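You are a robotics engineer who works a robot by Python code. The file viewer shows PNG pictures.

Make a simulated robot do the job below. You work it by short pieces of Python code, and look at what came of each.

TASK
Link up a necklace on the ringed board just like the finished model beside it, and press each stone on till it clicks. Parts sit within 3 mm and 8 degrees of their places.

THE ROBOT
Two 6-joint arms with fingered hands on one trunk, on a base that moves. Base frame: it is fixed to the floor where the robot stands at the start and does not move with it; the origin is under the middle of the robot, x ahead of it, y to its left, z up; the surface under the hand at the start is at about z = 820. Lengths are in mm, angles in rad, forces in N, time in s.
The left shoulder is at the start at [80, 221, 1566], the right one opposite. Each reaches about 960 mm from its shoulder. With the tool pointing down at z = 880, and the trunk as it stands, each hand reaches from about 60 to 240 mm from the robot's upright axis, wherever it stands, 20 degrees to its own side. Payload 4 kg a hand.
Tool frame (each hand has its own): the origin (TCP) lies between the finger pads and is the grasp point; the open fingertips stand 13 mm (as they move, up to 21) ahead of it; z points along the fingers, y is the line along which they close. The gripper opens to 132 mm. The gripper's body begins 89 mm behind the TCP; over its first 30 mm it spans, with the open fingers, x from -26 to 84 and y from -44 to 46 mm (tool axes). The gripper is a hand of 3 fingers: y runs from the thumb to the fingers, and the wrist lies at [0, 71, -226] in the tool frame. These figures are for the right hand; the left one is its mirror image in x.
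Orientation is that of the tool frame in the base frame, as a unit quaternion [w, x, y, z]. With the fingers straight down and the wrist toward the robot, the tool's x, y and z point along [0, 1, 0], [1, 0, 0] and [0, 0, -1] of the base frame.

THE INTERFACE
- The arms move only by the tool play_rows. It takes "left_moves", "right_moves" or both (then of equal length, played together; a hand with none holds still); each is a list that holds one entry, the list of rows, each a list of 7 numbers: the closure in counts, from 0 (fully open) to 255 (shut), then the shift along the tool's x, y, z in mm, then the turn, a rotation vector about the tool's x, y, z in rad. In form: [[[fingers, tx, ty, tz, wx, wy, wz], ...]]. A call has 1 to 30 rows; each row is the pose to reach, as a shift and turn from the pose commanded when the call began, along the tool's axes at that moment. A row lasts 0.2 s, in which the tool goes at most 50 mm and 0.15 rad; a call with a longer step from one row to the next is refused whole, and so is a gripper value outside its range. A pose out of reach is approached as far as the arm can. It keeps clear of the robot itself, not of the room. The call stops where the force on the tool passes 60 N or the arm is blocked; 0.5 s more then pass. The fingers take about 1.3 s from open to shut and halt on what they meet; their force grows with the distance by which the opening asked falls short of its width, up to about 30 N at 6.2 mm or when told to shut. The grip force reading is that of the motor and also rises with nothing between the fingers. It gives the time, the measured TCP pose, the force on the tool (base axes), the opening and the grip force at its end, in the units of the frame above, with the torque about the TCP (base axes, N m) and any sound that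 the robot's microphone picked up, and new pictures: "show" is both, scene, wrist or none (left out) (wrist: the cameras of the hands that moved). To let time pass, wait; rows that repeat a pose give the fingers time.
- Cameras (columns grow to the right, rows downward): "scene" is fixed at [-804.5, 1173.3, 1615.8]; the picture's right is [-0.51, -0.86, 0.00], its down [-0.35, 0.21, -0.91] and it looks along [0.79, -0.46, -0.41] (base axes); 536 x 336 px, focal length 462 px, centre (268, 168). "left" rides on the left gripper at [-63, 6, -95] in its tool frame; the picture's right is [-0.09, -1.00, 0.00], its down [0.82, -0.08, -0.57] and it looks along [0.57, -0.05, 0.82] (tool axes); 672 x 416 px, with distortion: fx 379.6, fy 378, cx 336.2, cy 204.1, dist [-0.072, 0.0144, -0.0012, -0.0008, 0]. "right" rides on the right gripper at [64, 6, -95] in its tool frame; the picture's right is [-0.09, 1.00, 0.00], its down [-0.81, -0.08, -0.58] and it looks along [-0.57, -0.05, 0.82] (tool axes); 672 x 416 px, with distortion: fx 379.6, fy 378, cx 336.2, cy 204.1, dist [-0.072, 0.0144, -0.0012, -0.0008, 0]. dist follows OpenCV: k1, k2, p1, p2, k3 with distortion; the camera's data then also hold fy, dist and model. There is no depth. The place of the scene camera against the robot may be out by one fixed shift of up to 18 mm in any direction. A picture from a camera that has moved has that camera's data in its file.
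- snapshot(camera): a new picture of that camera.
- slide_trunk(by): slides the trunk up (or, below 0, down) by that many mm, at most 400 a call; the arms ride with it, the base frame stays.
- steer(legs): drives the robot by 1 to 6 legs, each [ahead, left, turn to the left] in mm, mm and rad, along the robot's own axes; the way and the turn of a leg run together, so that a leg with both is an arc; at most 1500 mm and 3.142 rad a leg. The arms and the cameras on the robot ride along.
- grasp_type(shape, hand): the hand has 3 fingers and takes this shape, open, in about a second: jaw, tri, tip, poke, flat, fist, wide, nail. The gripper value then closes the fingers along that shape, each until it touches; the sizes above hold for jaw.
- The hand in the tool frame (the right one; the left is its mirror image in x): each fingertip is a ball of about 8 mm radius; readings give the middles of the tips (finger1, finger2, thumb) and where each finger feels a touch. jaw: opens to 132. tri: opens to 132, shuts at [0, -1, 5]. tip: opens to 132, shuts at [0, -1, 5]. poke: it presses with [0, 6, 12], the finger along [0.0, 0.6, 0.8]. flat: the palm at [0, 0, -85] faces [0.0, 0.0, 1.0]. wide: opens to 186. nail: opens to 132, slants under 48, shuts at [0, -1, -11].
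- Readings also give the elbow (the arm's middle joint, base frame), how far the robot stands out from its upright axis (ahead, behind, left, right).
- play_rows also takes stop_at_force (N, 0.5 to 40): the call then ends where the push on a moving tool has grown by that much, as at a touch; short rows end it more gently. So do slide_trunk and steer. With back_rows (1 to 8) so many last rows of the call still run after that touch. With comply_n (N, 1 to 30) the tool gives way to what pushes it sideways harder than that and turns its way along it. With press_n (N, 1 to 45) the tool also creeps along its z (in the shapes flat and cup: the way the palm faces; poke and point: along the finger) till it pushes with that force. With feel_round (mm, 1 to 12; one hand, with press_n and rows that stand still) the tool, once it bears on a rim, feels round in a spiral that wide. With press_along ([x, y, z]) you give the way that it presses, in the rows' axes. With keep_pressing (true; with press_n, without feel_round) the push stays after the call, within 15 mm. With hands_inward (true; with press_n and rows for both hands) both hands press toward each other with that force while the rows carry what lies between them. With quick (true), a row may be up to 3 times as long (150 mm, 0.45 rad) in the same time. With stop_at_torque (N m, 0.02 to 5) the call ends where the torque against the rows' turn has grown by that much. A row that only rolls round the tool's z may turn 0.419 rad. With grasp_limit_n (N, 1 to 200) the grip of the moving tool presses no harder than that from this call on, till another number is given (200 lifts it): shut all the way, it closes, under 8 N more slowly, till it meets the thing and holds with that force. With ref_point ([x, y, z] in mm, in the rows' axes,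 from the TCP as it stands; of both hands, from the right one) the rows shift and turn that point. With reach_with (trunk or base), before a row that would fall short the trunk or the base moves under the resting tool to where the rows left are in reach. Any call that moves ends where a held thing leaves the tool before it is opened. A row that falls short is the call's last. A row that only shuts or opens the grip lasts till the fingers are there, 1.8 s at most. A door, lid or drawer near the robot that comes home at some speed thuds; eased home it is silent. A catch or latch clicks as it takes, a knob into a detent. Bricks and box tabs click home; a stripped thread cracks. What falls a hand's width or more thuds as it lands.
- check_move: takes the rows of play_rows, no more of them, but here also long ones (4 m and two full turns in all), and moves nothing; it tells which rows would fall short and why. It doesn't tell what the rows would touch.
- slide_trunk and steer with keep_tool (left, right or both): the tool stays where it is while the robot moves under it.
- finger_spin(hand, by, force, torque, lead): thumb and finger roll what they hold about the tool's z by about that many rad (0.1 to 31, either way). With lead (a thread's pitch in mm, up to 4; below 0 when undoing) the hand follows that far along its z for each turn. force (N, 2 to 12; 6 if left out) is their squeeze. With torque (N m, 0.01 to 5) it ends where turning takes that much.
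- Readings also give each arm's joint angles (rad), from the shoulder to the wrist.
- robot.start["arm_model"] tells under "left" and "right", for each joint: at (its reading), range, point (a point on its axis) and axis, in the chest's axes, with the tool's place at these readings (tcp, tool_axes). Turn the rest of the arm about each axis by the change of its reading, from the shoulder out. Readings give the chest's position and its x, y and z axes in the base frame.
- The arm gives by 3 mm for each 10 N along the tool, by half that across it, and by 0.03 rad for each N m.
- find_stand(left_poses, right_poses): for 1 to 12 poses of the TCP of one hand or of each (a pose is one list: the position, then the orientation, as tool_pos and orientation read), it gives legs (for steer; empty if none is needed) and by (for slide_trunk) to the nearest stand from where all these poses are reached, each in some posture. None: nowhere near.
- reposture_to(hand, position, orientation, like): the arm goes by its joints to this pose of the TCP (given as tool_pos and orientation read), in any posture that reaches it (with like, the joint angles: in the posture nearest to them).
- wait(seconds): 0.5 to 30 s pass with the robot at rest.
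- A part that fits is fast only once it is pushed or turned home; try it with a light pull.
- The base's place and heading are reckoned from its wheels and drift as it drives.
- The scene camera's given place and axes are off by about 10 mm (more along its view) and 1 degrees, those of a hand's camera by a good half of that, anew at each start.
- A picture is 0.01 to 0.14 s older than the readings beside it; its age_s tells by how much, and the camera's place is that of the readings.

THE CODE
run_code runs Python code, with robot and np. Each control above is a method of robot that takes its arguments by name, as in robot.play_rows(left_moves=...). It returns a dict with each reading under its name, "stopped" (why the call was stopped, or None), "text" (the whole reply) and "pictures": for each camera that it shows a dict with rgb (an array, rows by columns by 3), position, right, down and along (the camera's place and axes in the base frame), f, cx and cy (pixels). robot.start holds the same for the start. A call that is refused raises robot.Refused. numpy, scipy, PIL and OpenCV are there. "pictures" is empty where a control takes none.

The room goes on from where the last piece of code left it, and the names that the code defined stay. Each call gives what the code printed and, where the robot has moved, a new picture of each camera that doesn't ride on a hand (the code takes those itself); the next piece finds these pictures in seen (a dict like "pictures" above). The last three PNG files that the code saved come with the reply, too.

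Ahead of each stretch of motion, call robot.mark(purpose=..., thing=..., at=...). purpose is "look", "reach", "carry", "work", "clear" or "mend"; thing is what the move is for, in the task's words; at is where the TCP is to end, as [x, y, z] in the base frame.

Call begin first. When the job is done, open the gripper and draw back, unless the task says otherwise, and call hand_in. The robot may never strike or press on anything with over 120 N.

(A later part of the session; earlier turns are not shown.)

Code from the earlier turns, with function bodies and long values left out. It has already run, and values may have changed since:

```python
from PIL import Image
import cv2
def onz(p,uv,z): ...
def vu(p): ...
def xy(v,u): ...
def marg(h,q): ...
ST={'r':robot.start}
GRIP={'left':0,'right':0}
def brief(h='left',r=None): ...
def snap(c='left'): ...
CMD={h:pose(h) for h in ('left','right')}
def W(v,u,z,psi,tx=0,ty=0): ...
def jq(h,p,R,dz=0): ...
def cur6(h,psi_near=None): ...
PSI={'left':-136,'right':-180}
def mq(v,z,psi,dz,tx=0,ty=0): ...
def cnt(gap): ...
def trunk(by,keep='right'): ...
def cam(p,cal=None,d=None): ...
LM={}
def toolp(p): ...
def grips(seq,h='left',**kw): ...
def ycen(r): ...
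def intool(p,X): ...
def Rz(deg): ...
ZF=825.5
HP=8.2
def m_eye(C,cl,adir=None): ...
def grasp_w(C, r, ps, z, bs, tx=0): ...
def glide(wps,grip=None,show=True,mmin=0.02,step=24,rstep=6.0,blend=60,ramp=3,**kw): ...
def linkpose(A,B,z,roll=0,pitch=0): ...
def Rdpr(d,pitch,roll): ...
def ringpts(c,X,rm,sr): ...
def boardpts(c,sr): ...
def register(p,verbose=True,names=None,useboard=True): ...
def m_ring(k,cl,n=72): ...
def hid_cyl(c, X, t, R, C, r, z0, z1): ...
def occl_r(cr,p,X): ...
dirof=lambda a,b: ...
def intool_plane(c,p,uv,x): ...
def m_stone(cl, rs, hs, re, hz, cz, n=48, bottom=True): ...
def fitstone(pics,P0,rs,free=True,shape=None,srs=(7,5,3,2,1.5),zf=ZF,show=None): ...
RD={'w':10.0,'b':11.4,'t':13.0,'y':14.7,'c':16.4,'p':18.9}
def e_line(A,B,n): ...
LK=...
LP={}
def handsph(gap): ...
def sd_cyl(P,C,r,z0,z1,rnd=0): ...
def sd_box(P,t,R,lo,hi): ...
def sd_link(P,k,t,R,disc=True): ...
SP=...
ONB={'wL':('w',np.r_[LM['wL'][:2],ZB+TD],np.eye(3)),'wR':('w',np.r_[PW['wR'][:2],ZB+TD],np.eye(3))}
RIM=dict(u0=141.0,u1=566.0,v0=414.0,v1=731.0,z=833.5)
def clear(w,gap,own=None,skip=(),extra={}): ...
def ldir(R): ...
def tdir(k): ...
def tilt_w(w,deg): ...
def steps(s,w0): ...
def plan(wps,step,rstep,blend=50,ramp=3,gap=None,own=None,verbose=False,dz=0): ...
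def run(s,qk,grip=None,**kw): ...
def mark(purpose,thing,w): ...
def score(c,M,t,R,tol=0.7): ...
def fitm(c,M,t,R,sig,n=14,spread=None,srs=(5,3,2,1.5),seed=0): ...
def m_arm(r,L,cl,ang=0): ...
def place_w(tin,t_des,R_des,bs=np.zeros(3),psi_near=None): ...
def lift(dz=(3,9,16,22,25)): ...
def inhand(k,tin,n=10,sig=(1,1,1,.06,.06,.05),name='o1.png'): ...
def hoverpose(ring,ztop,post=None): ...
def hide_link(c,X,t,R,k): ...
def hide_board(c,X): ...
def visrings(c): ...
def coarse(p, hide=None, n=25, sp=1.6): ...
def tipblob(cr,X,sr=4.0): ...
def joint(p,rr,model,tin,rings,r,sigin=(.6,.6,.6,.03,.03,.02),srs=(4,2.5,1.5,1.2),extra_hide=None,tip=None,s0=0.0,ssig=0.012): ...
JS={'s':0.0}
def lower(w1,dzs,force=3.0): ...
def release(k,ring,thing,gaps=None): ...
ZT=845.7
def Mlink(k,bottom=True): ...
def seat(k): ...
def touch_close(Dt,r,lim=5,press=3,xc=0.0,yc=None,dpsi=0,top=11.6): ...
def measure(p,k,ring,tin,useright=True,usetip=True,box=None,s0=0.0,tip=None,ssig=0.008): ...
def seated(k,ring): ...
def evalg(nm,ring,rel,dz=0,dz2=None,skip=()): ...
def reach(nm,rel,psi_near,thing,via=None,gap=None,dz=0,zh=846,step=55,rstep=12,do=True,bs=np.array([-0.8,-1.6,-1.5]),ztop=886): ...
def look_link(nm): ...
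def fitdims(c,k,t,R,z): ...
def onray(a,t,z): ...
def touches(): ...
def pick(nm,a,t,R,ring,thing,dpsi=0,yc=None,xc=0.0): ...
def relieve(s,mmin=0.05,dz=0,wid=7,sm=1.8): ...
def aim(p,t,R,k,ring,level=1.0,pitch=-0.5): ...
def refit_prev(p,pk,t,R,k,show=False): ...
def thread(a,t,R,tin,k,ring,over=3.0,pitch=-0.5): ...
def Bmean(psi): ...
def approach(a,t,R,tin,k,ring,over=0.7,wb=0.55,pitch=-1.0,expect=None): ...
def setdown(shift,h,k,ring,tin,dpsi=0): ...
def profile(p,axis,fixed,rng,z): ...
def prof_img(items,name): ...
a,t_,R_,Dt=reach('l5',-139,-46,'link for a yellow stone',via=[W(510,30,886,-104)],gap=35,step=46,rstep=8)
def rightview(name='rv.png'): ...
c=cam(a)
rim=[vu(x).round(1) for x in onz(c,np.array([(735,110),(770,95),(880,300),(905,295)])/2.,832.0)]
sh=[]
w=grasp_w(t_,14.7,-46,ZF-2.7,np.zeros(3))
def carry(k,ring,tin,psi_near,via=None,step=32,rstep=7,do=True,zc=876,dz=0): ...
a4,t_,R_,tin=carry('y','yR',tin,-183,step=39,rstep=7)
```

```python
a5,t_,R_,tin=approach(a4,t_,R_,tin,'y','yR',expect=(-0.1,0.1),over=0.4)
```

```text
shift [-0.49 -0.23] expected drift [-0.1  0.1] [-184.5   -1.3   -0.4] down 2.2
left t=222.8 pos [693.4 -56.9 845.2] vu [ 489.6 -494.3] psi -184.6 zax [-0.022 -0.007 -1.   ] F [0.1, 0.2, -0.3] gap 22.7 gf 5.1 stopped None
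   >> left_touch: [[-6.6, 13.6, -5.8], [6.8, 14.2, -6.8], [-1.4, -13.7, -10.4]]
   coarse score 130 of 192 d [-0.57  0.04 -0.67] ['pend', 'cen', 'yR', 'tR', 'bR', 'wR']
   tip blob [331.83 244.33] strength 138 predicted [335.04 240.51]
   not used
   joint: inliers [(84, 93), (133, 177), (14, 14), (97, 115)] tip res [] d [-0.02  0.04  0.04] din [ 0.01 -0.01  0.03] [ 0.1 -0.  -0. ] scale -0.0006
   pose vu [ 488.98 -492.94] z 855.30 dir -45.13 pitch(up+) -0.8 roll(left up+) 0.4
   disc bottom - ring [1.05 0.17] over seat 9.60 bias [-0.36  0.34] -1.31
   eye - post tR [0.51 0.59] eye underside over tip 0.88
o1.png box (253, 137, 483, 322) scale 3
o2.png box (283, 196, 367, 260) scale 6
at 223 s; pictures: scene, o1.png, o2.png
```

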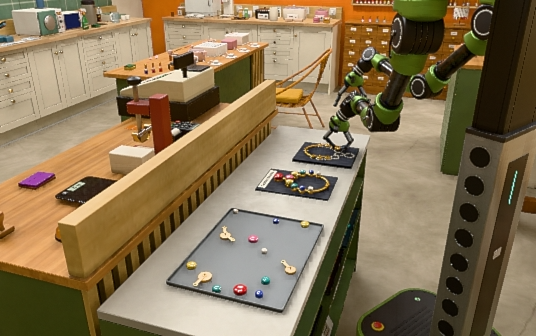

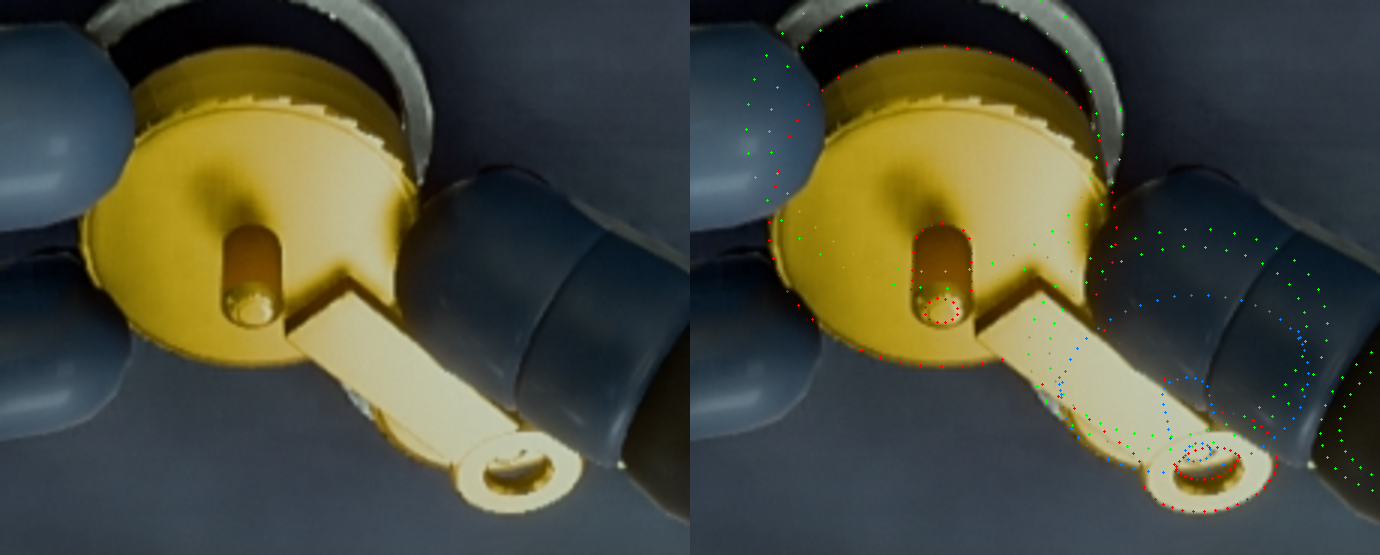

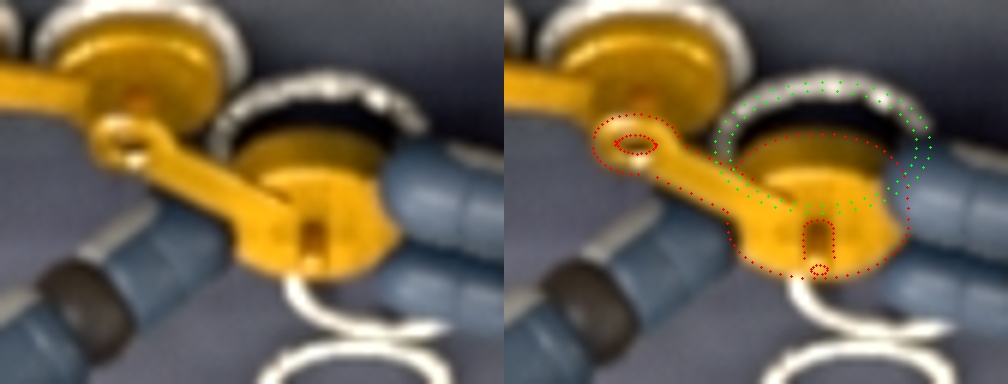

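```python
def setdown(shift,h,k,ring,tin,dpsi=0,first=(0.1,0.8,2.0)):
    w1=cur6('left',PSI['left']); w1[:2]+=xy(*shift); w1[3]+=dpsi; D=h-0.6
    lower(w1,np.array([*first,0.47*D,0.72*D,0.89*D,D]),force=2.5)
    p,tin=inhand(k,tin,name=None,sig=(1,1,1,.08,.08,.05),n=12); t,R,tin=measure(p,k,ring,tin,s0=JS['s']); return p,t,R,tin
a6,t_,R_,tin=setdown((-0.6,-0.33),9.6,'y','yR',tin,dpsi=-0.2)
```

```text
left t=224.5 pos [694.2 -58.5 834.7] vu [ 489.1 -496.1] psi -184.6 zax [-0.022 -0.007 -1.   ] F [-1.3, 0.3, 1.3] gap 22.7 gf 4.6 stopped None
   >> left_touch: [[-7.8, 14.1, -6.2], [8.1, 13.9, -5.5], [-0.8, -13.8, -10.1]]
   score 74 of 146   pose vu [ 489.01 -494.62] z 846.51 dir -45.15 pitch(up+) 0.3 roll(left up+) 0.0
   in tool [ -1.16   0.32 -11.34] turn vs before [0.7 1.1 0.1]
   coarse score 114 of 182 d [-1.02 -0.15 -0.46] ['pend', 'cen', 'yR', 'tR', 'bR', 'wR']
   tip blob [334.35 236.83] strength 115 predicted [336.02 232.53]
   not used
   joint: inliers [(79, 94), (118, 164), (12, 14), (80, 92)] tip res [] d [-0.05  0.04  0.07] din [-0.04  0.01 -0.07] [ 0.1 -0.  -0.1] scale -0.0065
   pose vu [ 487.85 -493.04] z 846.75 dir -45.04 pitch(up+) 0.5 roll(left up+) 0.1
   disc bottom - ring [ 0.03 -0.1 ] over seat 1.05 bias [-0.86  0.17] -1.29
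   eye - post tR [-0.73  0.68] eye underside over tip -6.83
o1.png box (253, 136, 495, 329) scale 3
o2.png box (284, 189, 368, 253) scale 6
at 224 s; pictures: scene, o1.png, o2.png
```

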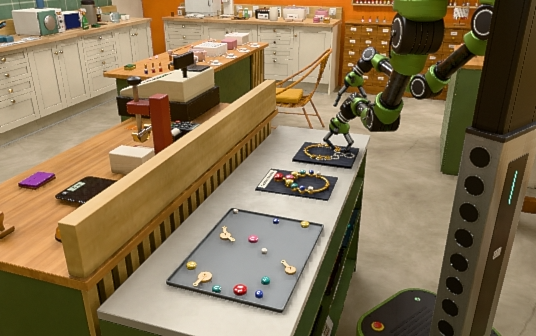

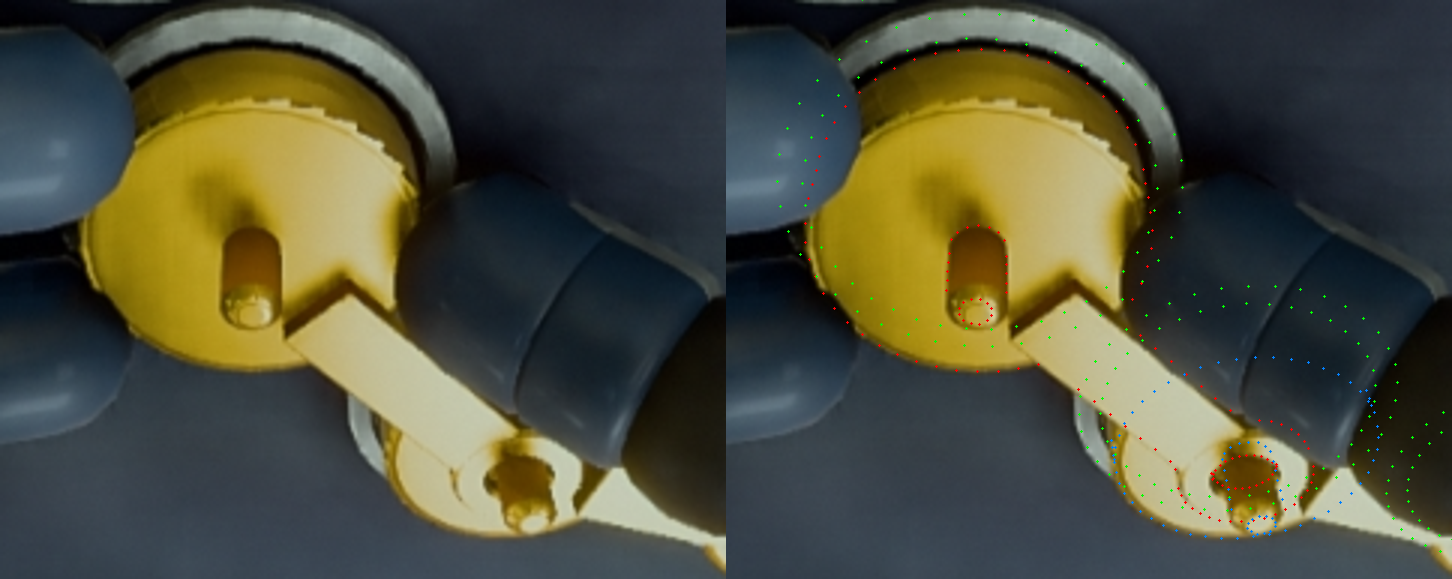

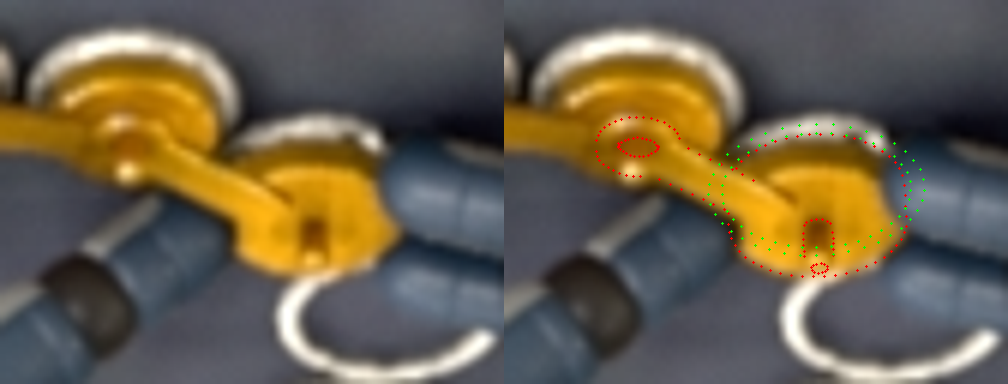

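```python
a7=release('y','yR','link for a yellow stone')
for dz in (40,45,50):
    evalg('l6','yL',-63,dz=dz); evalg('c','cen',4,dz=dz); print(mq(vu(CMD['left'][0]),CMD['left'][0][2]+dz,PSI['left'],dz))
print(jq('right',*CMD['right'],45),marg('right',jq('right',*CMD['right'],45)))
```

```text
left t=226.1 pos [694.1 -58.6 834.3] vu [ 489.  -496.1] psi -184.6 zax [-0.022 -0.007 -1.   ] F [0.3, 0.0, 0.7] gap 35.0 gf 0.1 stopped None
   >> left_touch: [-, -, [4.8, -25.3, -2.1]]
   coarse score 125 of 194 d [-0.99 -0.21 -0.72] ['pend', 'cen', 'yR', 'tR', 'bR', 'wR']
   score 86 of 147   pose vu [ 487.71 -493.93] z 845.25 dir -44.82 pitch(up+) 1.1 roll(left up+) 0.9
   disc - ring [-0.18 -0.95] top over seat -0.45
o1.png box (254, 141, 473, 325) scale 3
   score 77 of 145   pose vu [ 487.77 -494.03] z 845.70 dir -44.98 pitch(up+) -0.0 roll(left up+) 0.0
o2.png box (284, 188, 368, 252) scale 6
l6 yL rel -63 | pick psi -102 J7 -2.62 m 0.34 [('rim', -0.1), ('l6', 3.7)] closed [('l6', -1.1)] | place psi -18 J7 0.60 m 0.12  0.06 [('BtL', 0.7)]
c cen rel 4 | pick psi -133 J7 -2.69 m 0.31 [('c', 7.9), ('rim', 18.7)] closed [('c', 2.8)] | place psi 4 J7 0.95 m 0.13  0.18 [('ByL', 5.0)]
(np.float64(0.3530241865675218), np.float64(-1.9413938529511592))
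l6 yL rel -63 | pick psi -102 J7 -2.61 m 0.34 [('rim', -0.1), ('l6', 3.7)] closed [('l6', -1.1)] | place psi -18 J7 0.59 m 0.14  0.08 [('BtL', 0.7)]
c cen rel 4 | pick psi -133 J7 -2.69 m 0.32 [('c', 7.9), ('rim', 18.7)] closed [('c', 2.8)] | place psi 4 J7 0.93 m 0.11  0.16 [('ByL', 5.0)]
(np.float64(0.3530241865675218), np.float64(-1.9413938529511592))
l6 yL rel -63 | pick psi -102 J7 -2.60 m 0.34 [('rim', -0.1), ('l6', 3.7)] closed [('l6', -1.1)] | place psi -18 J7 0.58 m 0.11  0.10 [('BtL', 0.7)]
c cen rel 4 | pick psi -133 J7 -2.68 m 0.32 [('c', 7.9), ('rim', 18.7)] closed [('c', 2.8)] | place psi 4 J7 0.91 m 0.08  0.15 [('ByL', 5.0)]
(np.float64(0.3530241865675218), np.float64(-1.9413938529511592))
[ 0.16002025  0.6515593   0.          1.06907646  0.63594369 -1.33067158
  2.47727589] 0.35953822893148785
at 226 s; pictures: scene, o1.png, o2.png
```

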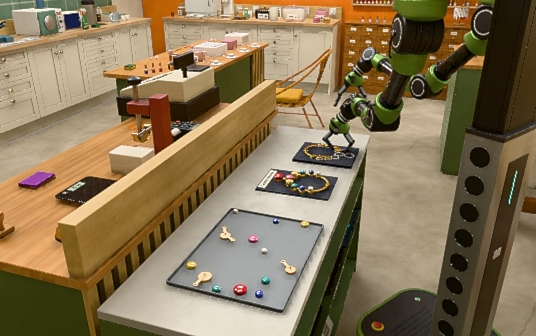

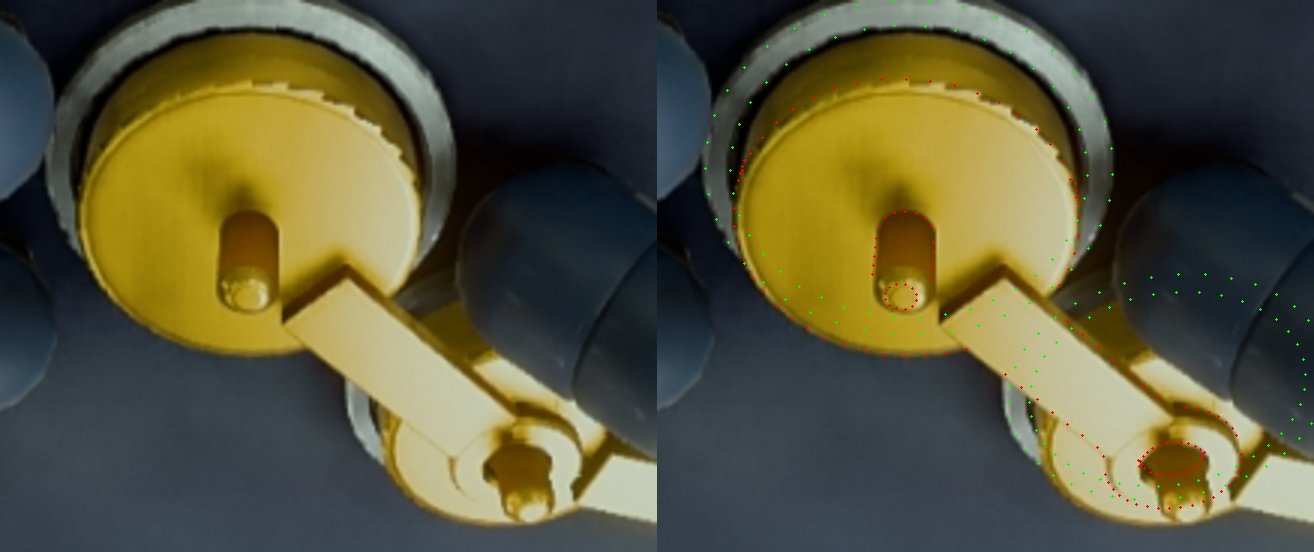

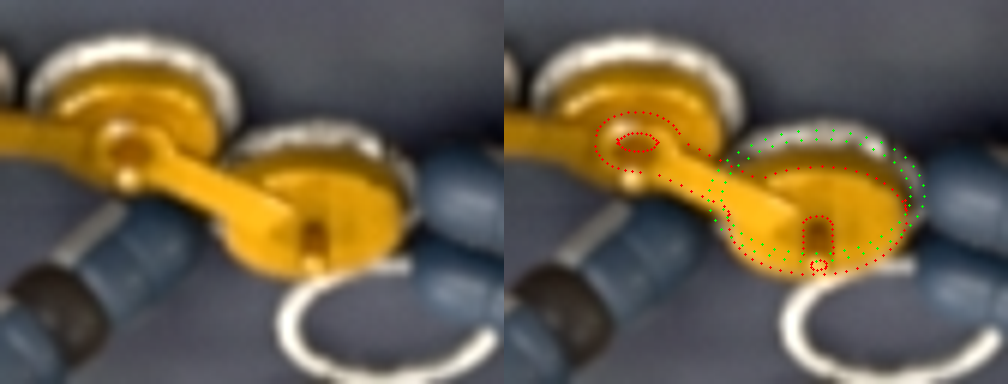

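```python
ONB['yR']=('y',np.r_[LM['yR'][:2]+xy(-0.1,-0.5),ZT],ONB['yR'][2]); RIM['v0']=413.6
mark('clear','link for a yellow stone',CMD['left'][0]+[0,0,45]); trunk(45,keep='right')
print(CMD['right'][0])
def reach(nm,rel,psi_near,thing,via=None,gap=None,dz=0,zh=846,step=55,rstep=12,do=True,bs=np.array([-0.8,-1.6,-1.5]),ztop=886):
    k=LK[nm][0]; t,R=LP[nm]; ps=ldir(R)+rel; ps+=360*np.round((psi_near-ps)/360); gap=gap or 2*RD[k]+7
    wg=grasp_w(t,RD[k],ps,zh,bs); w0=cur6('left',PSI['left']); up=w0.copy(); up[2]=ztop; up[4:]=0; over=wg.copy(); over[2]=ztop
    s,m,qk=plan(([up] if w0[2]<872 else [])+(via or [])+[over,wg],step=step,rstep=rstep,blend=35,ramp=4,gap=gap,own=nm,verbose=not do)
    if not do or m<0.03 or len(s)>30: print('NOT RUN'); return
    mark('reach',thing,np.r_[wg[:2],823]); g0=GRIP['left']; gs=np.interp(np.arange(len(s)),[3,8],[g0,cnt(gap)])
    run(s,qk,grip=gs,grasp_limit_n=20); return look_link(nm)
a,t_,R_,Dt=reach('l6',-63,-102,'link for a yellow stone',via=[W(500,0,886,-128)],gap=35,step=46,rstep=8,bs=np.array([-0.8,-2,-2.0]))
```

```text
trunk [-724.0, 116.0] [99.5, -91.0, 1470.7] None
left t=227.5 pos [692.6 -57.7 878.8] vu [ 488.4 -494.4] psi -184.6 zax [-0.022 -0.007 -1.   ] F [0.7, -0.9, -0.4] gap 35.1 gf 0.0 stopped None
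right t=227.5 pos [ 819.1 -222.1  989.4] vu [ 477.5 -701.6] psi -179.8 zax [-0.172  0.196 -0.965] F [-0.3, 0.5, -0.5] gap 132.0 gf 0.1 stopped None
[ 819.94482404 -219.29542981  990.        ]
   rows 25 margin 0.33 max step 44 mm 0.089 rad
   least clearance ('l6', 15.4) at row 24
   over the model z>= 883.0
left t=233.6 pos [ 68.3 594.7 844.9] vu [438.8 407.2] psi -101.6 zax [ 0.002 -0.006 -1.   ] F [-0.8, 0.2, 0.7] gap 35.1 gf 0.1 stopped None
   score 88 of 148   pose vu [440.68 405.72] z 835.71 dir -38.70 pitch(up+) 0.0 roll(left up+) 0.0
   in tool [2.33 0.19 8.47] rel -63.0 [-2.6 -2.6 -3.8]
o1.png box (100, 10, 572, 400) scale 2
at 234 s; pictures: scene, o1.png
```

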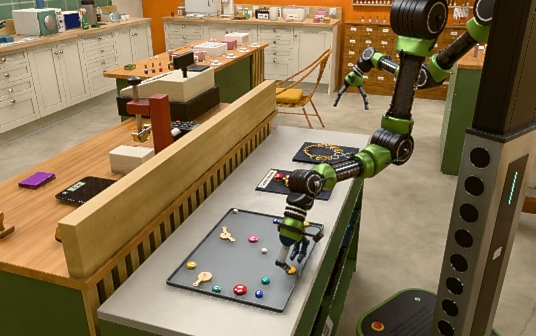

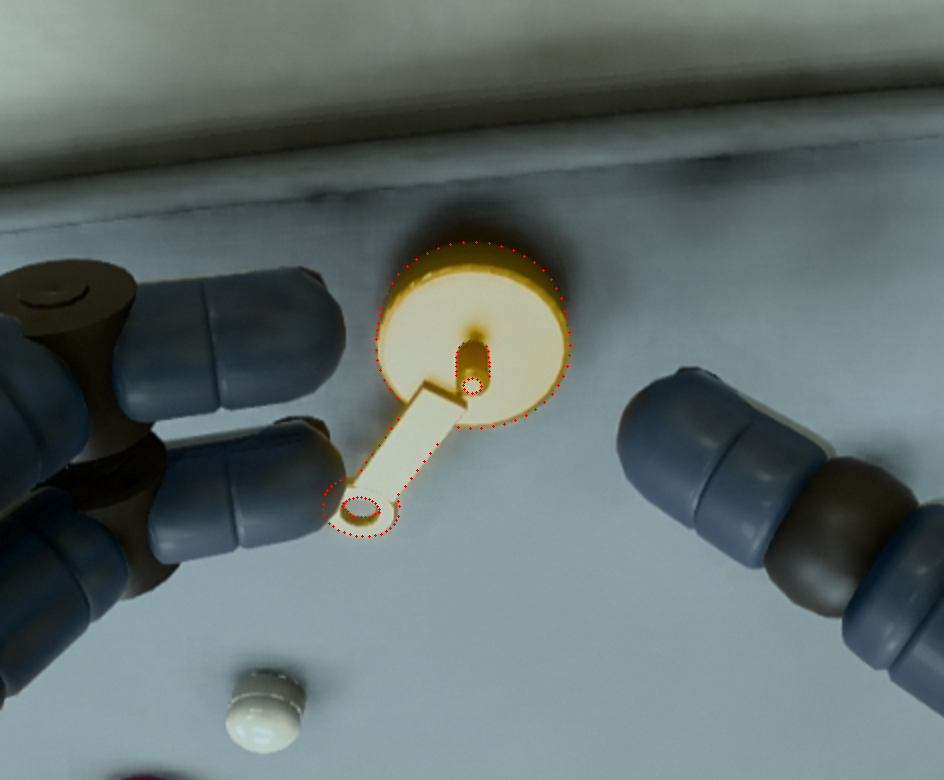

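```python
print([vu(x).round(1) for x in onz(cam(a),np.array([(460,181),(200,209),(460,125),(200,158)])/2.+[100,10],832.5)])
a3,tin=pick('l6',a,t_,R_,'yL','link for a yellow stone, eye onto the left teal post',dpsi=-1.0,xc=-0.4)
```

```text
[array([415.2, 407.2]), array([414.7, 371.2]), array([407.8, 408.1]), array([407.8, 373.4])]
left t=235.9 pos [ 73.5 596.8 823.1] vu [444.1 405.4] psi -102.7 zax [ 0.002 -0.001 -1.   ] F [1.3, -0.2, 2.6] gap 35.1 gf 0.1 stopped stopped in row 8 (left hand): the force on the tool changed by as much as was asked; the commanded pose now lies on the row's line, as far along as the tool got
   >> left_touch: [-, -, [-0.8, -27.3, -0.7]]
left t=237.5 pos [ 73.  596.6 822.7] vu [443.6 405.6] psi -102.7 zax [ 0.003 -0.003 -1.   ] F [-0.3, 0.5, 2.2] gap 23.0 gf 5.6 stopped None
   >> left_touch: [[-7.5, 13.9, -7.3], [8.7, 14.7, -8.9], [0.3, -13.8, -7.9]]
[[-11.8, 19.9, -10.7], [11.2, 19.9, -11.1], [0.3, -19.7, -11.9]]
left t=239.0 pos [ 73.2 596.7 847. ] vu [443.8 405.5] psi -102.7 zax [ 0.003 -0.003 -1.   ] F [0.6, -0.4, -1.1] gap 23.3 gf 4.6 stopped None
   >> left_touch: [[-7.4, 15.0, -7.1], [10.0, 14.3, -8.8], [0.5, -13.0, -9.9]]
   score 100 of 147   pose vu [442.81 405.11] z 858.32 dir -38.39 pitch(up+) 1.1 roll(left up+) 0.6
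   in tool [ -0.78   1.16 -11.94] turn vs before [-0.   1.1 -0.3]
o1.png box (218, 124, 421, 352) scale 2
at 239 s; pictures: scene, o1.png
```

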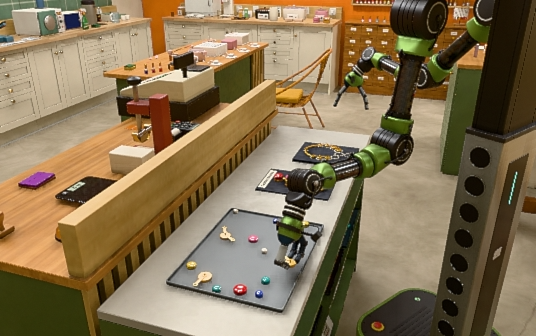

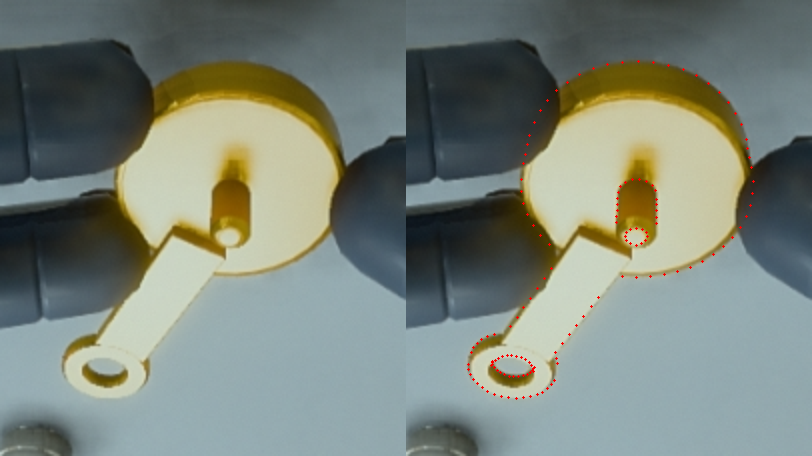

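```python
wh=place_w(tin,*hoverpose('yL',ZT+HP+4.5),psi_near=-19); wh[:3]-=Bmean(wh[3]); print(wh.round(1),vu(wh),mq(vu(wh),wh[2],wh[3],0,wh[4],wh[5]))
B=wh.copy(); B[2]=872; B[:2]+=xy(0,6); B[3]-=2
for via in ([W(460,365,874,-102),W(560,-60,882,-90)],[W(465,365,874,-100),W(600,-80,882,-70)]):
    s,m,qk=plan(via+[B,wh],step=36,rstep=7,blend=70,ramp=4,gap=23,verbose=True)
```

```text
[ 6.391e+02  7.000e-01  8.471e+02 -2.050e+01 -3.000e-01 -1.200e+00] [ 485.73799094 -415.28247323] (np.float64(0.07246731633798897), np.float64(0.5611200469443713))
   tilt up to 29 deg
[446. 405.] [ 851. -103.    0.    0.] [ 1.51  0.05  0.    1.57 -0.31 -0.98 -2.65] 0.35
[449. 395.] [ 856. -103.    0.    0.] [ 1.49  0.03  0.    1.61 -0.32 -1.   -2.62] 0.38
[456. 375.] [ 867. -102.    1.    0.] [ 1.44 -0.01  0.    1.68 -0.36 -1.05 -2.57] 0.43
[465. 343.] [ 873. -101.    1.    1.] [ 1.36 -0.06  0.    1.75 -0.41 -1.09 -2.48] 0.51
[473. 308.] [ 875. -100.    2.    1.] [ 1.27 -0.11  0.    1.81 -0.47 -1.13 -2.37] 0.6
[482. 273.] [876. -99.   2.   2.] [ 1.17 -0.16  0.    1.85 -0.53 -1.17 -2.24] 0.7
[490. 238.] [876. -98.   3.   3.] [ 1.06 -0.2   0.    1.89 -0.59 -1.21 -2.12] 0.77
[498. 203.] [877. -97.   3.   4.] [ 0.95 -0.23  0.    1.91 -0.65 -1.27 -1.98] 0.74
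[506. 169.] [878. -96.   4.   6.] [ 0.83 -0.25  0.    1.93 -0.69 -1.32 -1.85] 0.68
[514. 134.] [878. -95.   4.   8.] [ 0.7  -0.27  0.    1.94 -0.72 -1.39 -1.72] 0.62
[523.  99.] [879. -94.   3.  10.] [ 0.59 -0.27  0.    1.95 -0.74 -1.45 -1.59] 0.56
[531.  64.] [880. -94.   2.  13.] [ 0.47 -0.27  0.    1.94 -0.75 -1.5  -1.47] 0.5
[539.  29.] [880. -93.   1.  15.] [ 0.37 -0.25  0.    1.93 -0.75 -1.55 -1.35] 0.45
[547.  -6.] [881. -91.  -1.  17.] [ 0.28 -0.23  0.    1.92 -0.74 -1.6  -1.24] 0.41
[552. -41.] [881. -89.  -4.  19.] [ 0.19 -0.21  0.    1.9  -0.71 -1.65 -1.12] 0.36
[552. -77.] [881. -85.  -8.  21.] [ 0.11 -0.19  0.    1.88 -0.66 -1.7  -0.98] 0.3
[ 548. -113.] [880. -80. -13.  21.] [ 0.04 -0.17  0.    1.87 -0.59 -1.76 -0.83] 0.24
[ 541. -148.] [879. -73. -18.  19.] [-0.02 -0.14  0.    1.85 -0.49 -1.82 -0.67] 0.19
[ 534. -183.] [878. -66. -23.  15.] [-0.07 -0.11  0.    1.83 -0.38 -1.85 -0.51] 0.15
[ 526. -218.] [877. -60. -26.  11.] [-0.11 -0.08  0.    1.8  -0.26 -1.88 -0.35] 0.12
[ 519. -253.] [876. -53. -28.   5.] [-0.15 -0.03  0.    1.75 -0.13 -1.9  -0.2 ] 0.1
[ 512. -288.] [875. -46. -28.  -0.] [-0.19  0.03  0.    1.69 -0.01 -1.92 -0.05] 0.09
[ 504. -323.] [874. -39. -26.  -5.] [-0.22  0.1   0.    1.61  0.11 -1.93  0.1 ] 0.07
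[ 497. -358.] [873. -33. -22.  -9.] [-0.26  0.18  0.    1.49  0.22 -1.95  0.26] 0.06
[ 490. -391.] [870. -26. -16. -10.] [-0.29  0.29  0.    1.34  0.32 -1.95  0.42] 0.06
[ 486. -412.] [860. -22.  -9.  -8.] [-0.32  0.42  0.    1.12  0.38 -1.94  0.53] 0.06
[ 486. -415.] [849. -21.  -4.  -4.] [-0.33  0.53  0.    0.9   0.38 -1.94  0.55] 0.07
[ 486. -415.] [847. -20.  -0.  -1.] [-0.33  0.62  0.    0.73  0.38 -1.93  0.56] 0.07
  audit: n 28 min margin 0.06 at 24 max joint step 0.23
   rows 28 margin 0.06 max step 36 mm 0.145 rad
   least clearance ('BtL', 6.7) at row 27
   over the model z>= 874.0
   tilt up to 28 deg
[446. 405.] [ 851. -103.    0.    0.] [ 1.51  0.05  0.    1.57 -0.31 -0.98 -2.65] 0.36
[451. 396.] [ 856. -102.    0.    0.] [ 1.49  0.03  0.    1.6  -0.33 -1.01 -2.61] 0.38
[459. 376.] [ 866. -101.    0.    0.] [ 1.43  0.    0.    1.66 -0.37 -1.06 -2.54] 0.43
[470. 346.] [872. -99.   1.   0.] [ 1.35 -0.04  0.    1.73 -0.44 -1.12 -2.42] 0.52
[481. 312.] [875. -96.   1.   1.] [ 1.26 -0.08  0.    1.77 -0.51 -1.18 -2.29] 0.61
[491. 279.] [876. -94.   2.   2.] [ 1.16 -0.11  0.    1.81 -0.57 -1.24 -2.16] 0.71
[501. 245.] [876. -92.   2.   3.] [ 1.05 -0.14  0.    1.83 -0.63 -1.3  -2.02] 0.7
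[512. 212.] [877. -90.   2.   4.] [ 0.94 -0.16  0.    1.85 -0.67 -1.37 -1.89] 0.63
[522. 178.] [877. -87.   2.   5.] [ 0.83 -0.17  0.    1.86 -0.71 -1.45 -1.76] 0.56
[532. 144.] [878. -85.   2.   7.] [ 0.73 -0.17  0.    1.86 -0.72 -1.52 -1.63] 0.48
[542. 111.] [879. -83.   1.   9.] [ 0.62 -0.16  0.    1.86 -0.73 -1.59 -1.5 ] 0.41
[552.  77.] [879. -81.  -0.  11.] [ 0.53 -0.15  0.    1.85 -0.72 -1.66 -1.38] 0.35
[563.  43.] [880. -78.  -2.  13.] [ 0.44 -0.13  0.    1.84 -0.71 -1.71 -1.26] 0.29
[573.  10.] [880. -76.  -4.  15.] [ 0.36 -0.11  0.    1.82 -0.68 -1.76 -1.14] 0.25
[583. -24.] [881. -74.  -7.  16.] [ 0.29 -0.08  0.    1.79 -0.64 -1.79 -1.03] 0.21
[588. -59.] [881. -71. -10.  17.] [ 0.22 -0.05  0.    1.77 -0.59 -1.83 -0.91] 0.18
[588. -94.] [881. -67. -14.  17.] [ 0.16 -0.04  0.    1.76 -0.53 -1.86 -0.77] 0.15
[ 582. -128.] [880. -63. -18.  16.] [ 0.09 -0.03  0.    1.75 -0.45 -1.88 -0.63] 0.12
[ 572. -162.] [880. -58. -22.  13.] [ 0.04 -0.03  0.    1.75 -0.35 -1.9  -0.49] 0.1
[ 560. -195.] [879. -54. -25.  10.] [-0.02 -0.02  0.    1.74 -0.25 -1.92 -0.35] 0.09
[ 549. -228.] [878. -49. -27.   6.] [-0.07  0.    0.    1.72 -0.15 -1.92 -0.22] 0.09
[ 537. -261.] [876. -44. -28.   1.] [-0.11  0.03  0.    1.69 -0.04 -1.92 -0.09] 0.08
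[ 526. -294.] [875. -39. -27.  -3.] [-0.16  0.07  0.    1.63  0.06 -1.93  0.04] 0.08
[ 514. -328.] [874. -34. -25.  -7.] [-0.2   0.13  0.    1.56  0.16 -1.94  0.17] 0.07
[ 503. -361.] [873. -30. -21.  -9.] [-0.25  0.21  0.    1.46  0.25 -1.95  0.3 ] 0.06
[ 492. -392.] [870. -25. -15. -10.] [-0.29  0.31  0.    1.31  0.33 -1.95  0.44] 0.06
[ 486. -412.] [860. -22.  -9.  -7.] [-0.32  0.43  0.    1.1   0.38 -1.95  0.53] 0.06
[ 486. -415.] [849. -21.  -4.  -4.] [-0.33  0.54  0.    0.89  0.38 -1.94  0.56] 0.07
[ 486. -415.] [847. -20.  -0.  -1.] [-0.33  0.62  0.    0.73  0.38 -1.93  0.56] 0.07
  audit: n 29 min margin 0.06 at 25 max joint step 0.22
   rows 29 margin 0.06 max step 35 mm 0.129 rad
   least clearance ('BtL', 6.7) at row 28
   over the model z>= 874.0
at 239 s; pictures: none, as the robot has not moved
```

```python
B[2]=879
s,m,qk=plan([W(465,365,874,-100),W(600,-80,892,-70),B,wh],step=36,rstep=7,blend=60,ramp=4,gap=23)
if len(s)<=30 and m>0.03:
    run(s,qk); a4,tin=inhand('y',tin,name=None); t_,R_,tin=measure(a4,'y','yL',tin)
```

```text
tilt up to 29 deg
   rows 29 margin 0.06 max step 35 mm 0.130 rad
   least clearance ('BtL', 6.7) at row 28
   over the model z>= 883.0
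left t=245.8 pos [ 6.412e+02 -2.000e-01  8.474e+02] vu [ 486.8 -417.3] psi -20.4 zax [ 0.015 -0.02  -1.   ] F [0.5, 0.3, 0.0] gap 16.9 gf 4.7 stopped stopped in row 29 (left hand): the held thing left the tool; the commanded pose is now the measured one
   >> left_touch: [-, [15.9, 11.7, -4.1], -]
   score 41 of 148   pose vu [ 486.25 -417.33] z 858.03 dir 45.82 pitch(up+) 0.8 roll(left up+) -3.0
   in tool [ -0.66   0.51 -11.54] turn vs before [-3.  -0.3 -1.8]
   coarse score 107 of 159 d [-0.21  2.   -1.1 ] ['pend', 'cen', 'yL', 'tL', 'bL', 'wL']
   tip blob [2.81 0.31] strength -0 predicted [342.44 281.28]
   not used
   joint: inliers [(48, 54), (115, 151), (0, 11), (26, 40)] tip res [] d [ 0.   -0.03 -0.01] din [-0.   -0.05 -0.01] [-0.3  0.  -0. ] scale -0.0015
   pose vu [ 487.5  -415.84] z 857.09 dir 45.72 pitch(up+) 0.9 roll(left up+) -3.2
   disc bottom - ring [0.55 0.11] over seat 11.40 bias [0.47 2.07] -1.99
   eye - post tL [-1.27  0.69] eye underside over tip 3.79
o1.png box (213, 139, 417, 339) scale 3
o2.png box (293, 247, 377, 311) scale 6
at 247 s; pictures: scene, o1.png, o2.png
```

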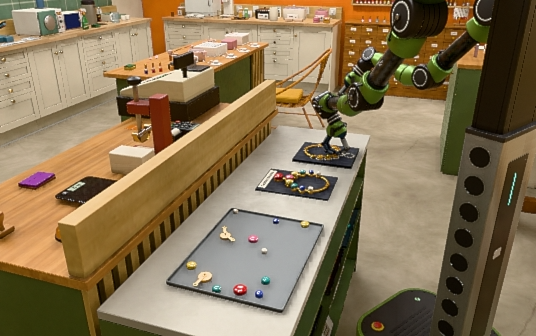

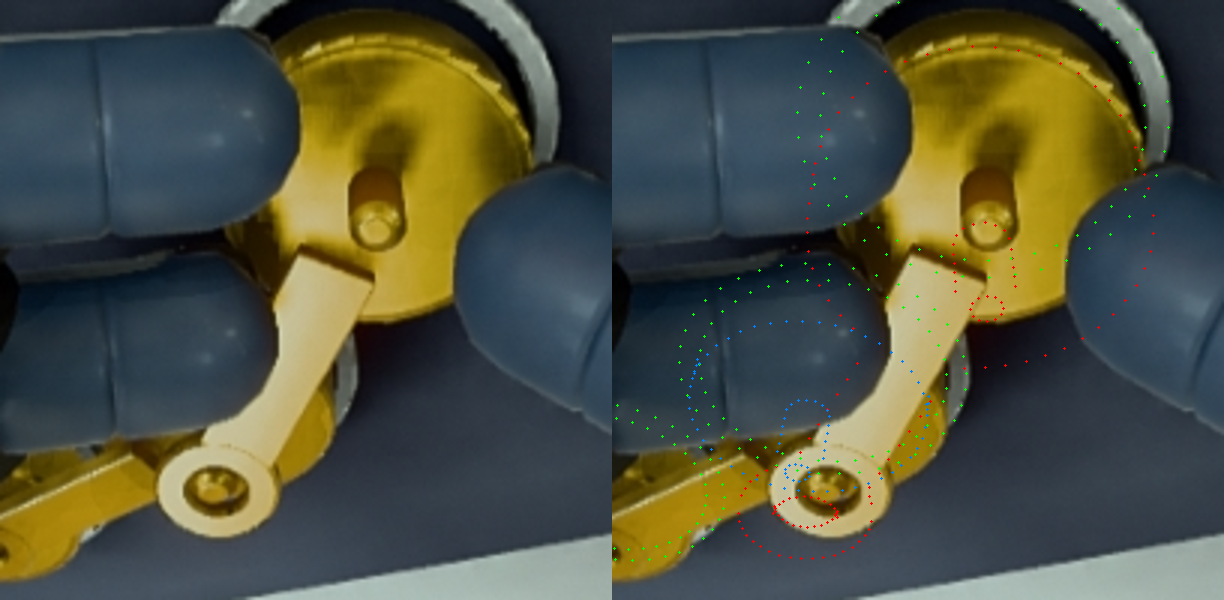

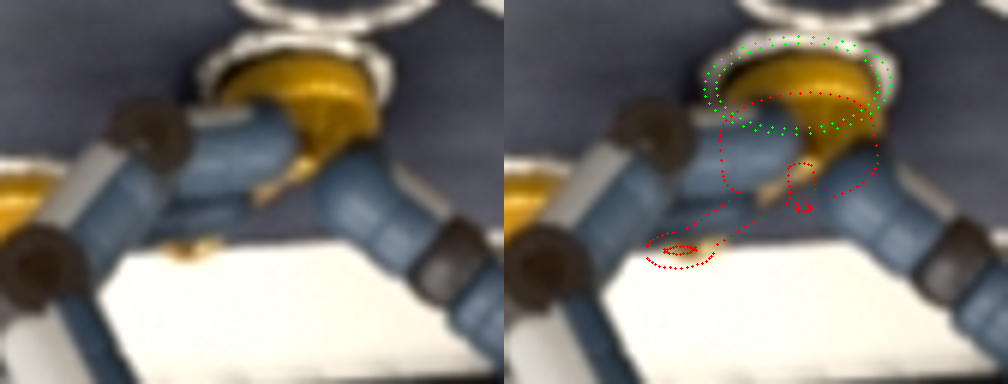

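```python
print(ST['r']['text'][:1500])
c=cam(a4); M=Mlink('y'); best=None
for pit in (5,10,15):
    t1,R1=fitm(c,M,np.r_[LM['yL'][:2],848.5],Rdpr(42,pit,0),sig=(2,2,1.5,.12,.12,.08),n=16); sc=score(c,M,t1,R1)
    if best is None or sc>best[0]: best=(sc,t1,R1)
t_,R_=best[1:]; tp,tR=toolp(a4); t_,R_,tin=measure(a4,'y','yL',(intool(a4,t_),tR.T@R_),usetip=False); print(intool(a4,t_),a4['tips'])
Image.fromarray(cv2.resize(a4['rgb'],None,fx=2,fy=2,interpolation=cv2.INTER_CUBIC)).save('full.png')
```

```text
clock: 245.8
left_tool_pos: [641.2, -0.2, 847.4]
left_orientation: [0.012, 0.572, 0.82, -0.004]
left_force: [0.5, 0.3, 0.0]
left_moment: [-0.01, 0.02, 0.0]
left_finger_gap: 16.9
left_grasp_force: 4.7
left_shape: nail
left_fingertips: [[-12.1, 15.8, -12.3], [11.7, 16.5, -10.8], [0.3, -14.9, -13.3]]
left_touch: [-, [15.9, 11.7, -4.1], -]
left_joint angles: [-0.333, 0.593, 0.0, 0.771, 0.382, -1.943, 0.572]
left_elbow: [378.8, 92.0, 1180.5]
right_tool_pos: [819.8, -220.9, 990.8]
right_orientation: [-0.054, 0.901, -0.413, -0.12]
right_force: [0.3, 0.7, 0.6]
right_moment: [-0.01, -0.02, -0.01]
right_finger_gap: 132.0
right_grasp_force: 0.1
right_shape: jaw
right_fingertips: [[11.6, 74.0, 5.8], [-12.0, 74.1, 4.9], [0.2, -75.0, 3.8]]
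right_joint angles: [0.162, 0.634, 0.0, 1.103, 0.634, -1.351, 2.484]
right_elbow: [457.2, -304.7, 1192.0]
left joints allow a turn about the tool's z of: [3.665, -2.443]
trunk travel left (down, up): [-724.0, 116.0]
robot x, y, heading: [96.7, -88.9, 0.142]
stands out: [776.0, 290.0, 311.0, 380.0]
chest position: [98.7, -91.9, 1471.5]
chest axes: [[0.9903, 0.1388, -0.0036], [-0.1388, 0.9903, 0.0007], [0.0037, -0.0002, 1.0]]
stopped in row 29 (left hand): the held thing left the tool; the commanded pose is now the measured one
   score 83 of 148   pose vu [ 487.14 -415.75] z 849.21 dir 48.19 pitch(up+) 7.1 roll(left up+) -0.3
   score 83 of 148   pose vu [ 487.14 -415.74] z 849.19 dir 48.18 pitch(up+) 7.1 roll(left up+) -0.2
   score 83 of 148   pose vu [ 487.14 -415.74] z 849.17 dir 48.18 pitch(up+) 7.1 roll(left up+) -0.2
   coarse score 109 of 163 d [-0.25  1.94 -1.17] ['pend', 'cen', 'yL', 'tL', 'bL', 'wL']
   joint: inliers [(91, 100), (121, 152), (0, 9), (23, 55)] tip res [] d [ 0.02  0.04 -0.04] din [0.01 0.   0.01] [-0.  0. -0.] scale 0.0010
   pose vu [ 487.15 -415.67] z 849.02 dir 48.19 pitch(up+) 7.0 roll(left up+) -0.3
   disc bottom - ring [0.49 1.26] over seat 3.38 bias [0.46 2.09] -2.08
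   eye - post tL [-2.89  1.8 ] eye underside over tip -0.41
o1.png box (213, 126, 415, 331) scale 3
o2.png box (293, 241, 377, 305) scale 6
[-0.5356287  0.0603539 -3.6893528] [[-12.1  15.8 -12.3]
 [ 11.7  16.5 -10.8]
 [  0.3 -14.9 -13.3]]
at 247 s; pictures: o1.png, o2.png, full.png
```

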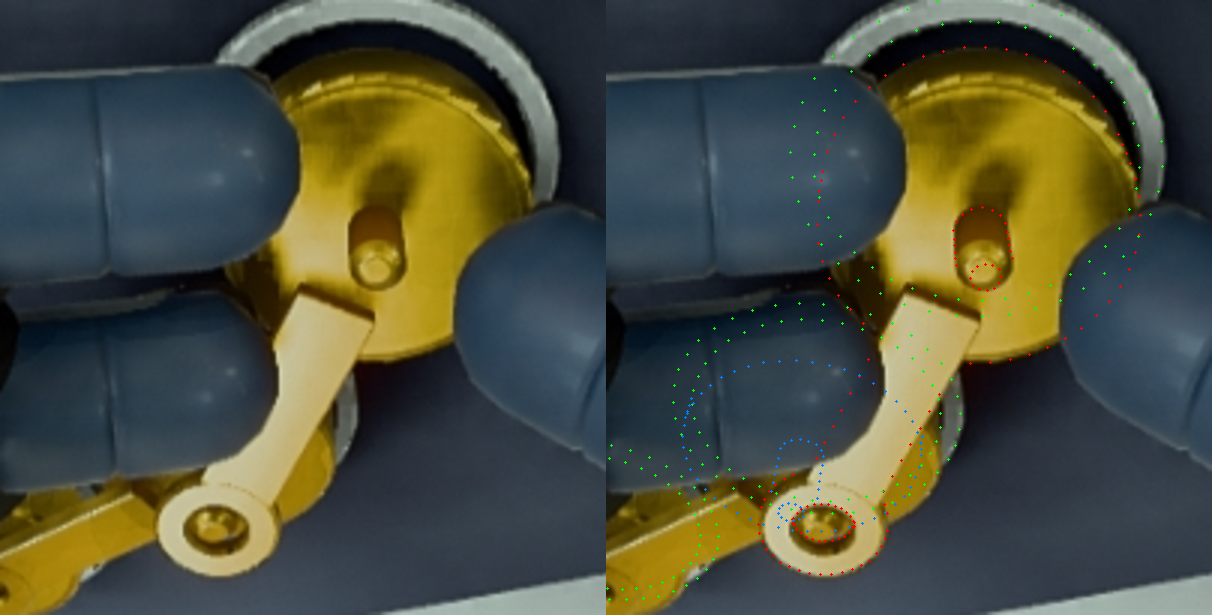

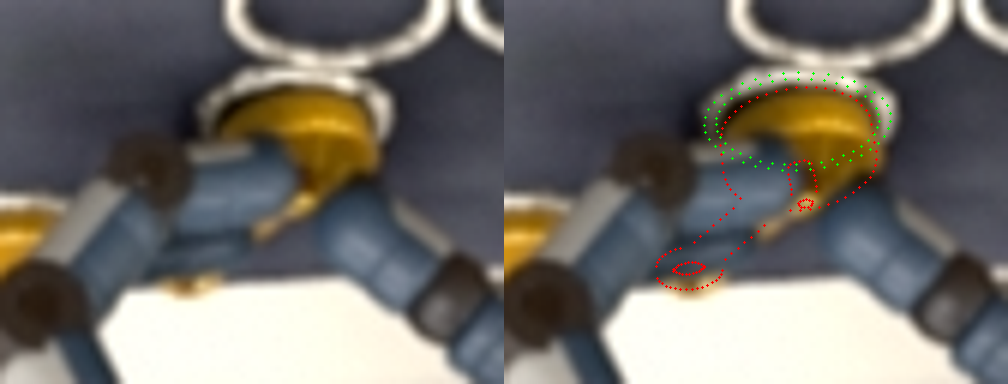

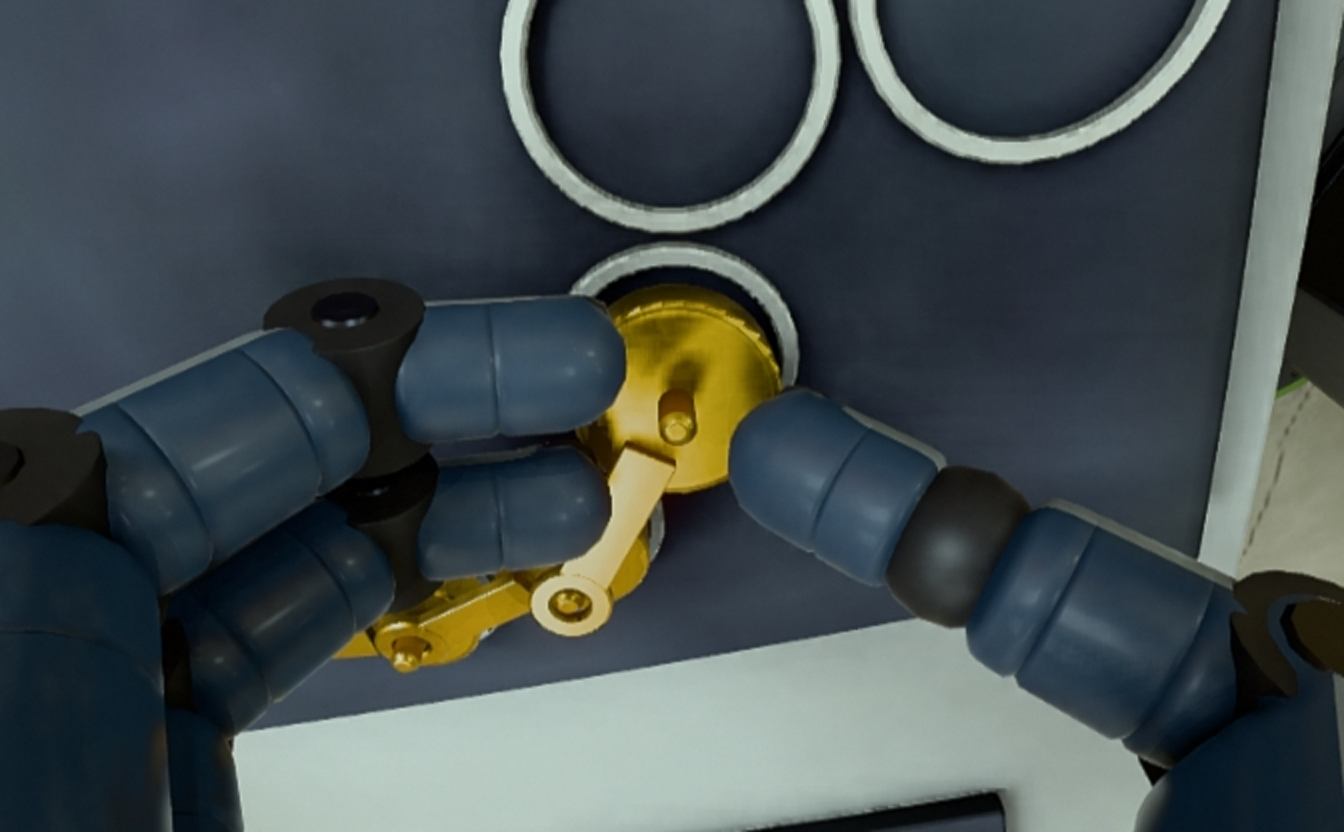

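```python
mark('mend','link for a yellow stone, slipped onto its ring',CMD['left'][0])
print(CMD['left'][0],cur6('left',PSI['left']))
grips([cnt(19),cnt(26),cnt(35)],grasp_limit_n=20); brief()
a5=snap('left'); Image.fromarray(cv2.resize(a5['rgb'],None,fx=2,fy=2,interpolation=cv2.INTER_CUBIC)).save('full.png')
c=cam(a5); coarse(a5,lambda c,X,p_:hide_link(c,X,t_,R_,'y'),n=12); c=cam(a5); best=None
for pit,z in ((0,846),(4,848),(8,849)):
    t1,R1=fitm(c,M,np.r_[LM['yL'][:2],z],Rdpr(46,pit,0),sig=(2,2,1.5,.12,.12,.08),n=14); sc=score(c,M,t1,R1)
    if best is None or sc>best[0]: best=(sc,t1,R1)
t_,R_=best[1:]; tp,tR=toolp(a5); t_,R_,tin=measure(a5,'y','yL',(intool(a5,t_),tR.T@R_),usetip=False); print(intool(a5,t_),a5['tips'])
```

```text
[ 6.412e+02 -2.000e-01  8.474e+02] [ 6.41200000e+02 -2.00000000e-01  8.47400000e+02 -2.03838694e+01
 -4.10845148e-01 -1.39027064e+00]
left t=249.2 pos [6.378e+02 6.000e-01 8.460e+02] vu [ 484.7 -414.5] psi -20.4 zax [ 0.015 -0.02  -1.   ] F [-0.1, -0.4, 0.1] gap 35.3 gf 0.0 stopped None
   coarse score 118 of 181 d [-0.16  2.55 -0.52] ['pend', 'cen', 'yL', 'tL', 'bL', 'wL']
   score 114 of 144   pose vu [ 487.73 -415.44] z 847.86 dir 45.46 pitch(up+) 6.5 roll(left up+) 3.1
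   score 114 of 144   pose vu [ 487.72 -415.47] z 847.94 dir 45.48 pitch(up+) 6.5 roll(left up+) 3.0
   score 114 of 144   pose vu [ 487.7  -415.55] z 848.12 dir 45.46 pitch(up+) 6.3 roll(left up+) 2.7
   coarse score 121 of 184 d [-0.13  2.55 -0.48] ['pend', 'cen', 'yL', 'tL', 'bL', 'wL']
   joint: inliers [(122, 136), (138, 157), (8, 24), (67, 86)] tip res [] d [ 0.19 -0.09  0.45] din [-0.   -0.    0.02] [0.  0.1 0. ] scale 0.0010
   pose vu [ 487.84 -415.64] z 848.32 dir 45.46 pitch(up+) 6.6 roll(left up+) 3.1
   disc bottom - ring [0.81 1.56] over seat 2.69 bias [0.11 3.44] -1.3
   eye - post tL [-0.91  0.68] eye underside over tip -1.41
o1.png box (210, 120, 410, 323) scale 3
o2.png box (292, 241, 376, 305) scale 6
[-1.37772607  1.49461519 -2.18107223] [[-12.5  24.6 -11. ]
 [ 12.4  26.2 -11.2]
 [ -0.2 -27.6 -12.2]]
at 249 s; pictures: scene, full.png, o1.png, o2.png
```

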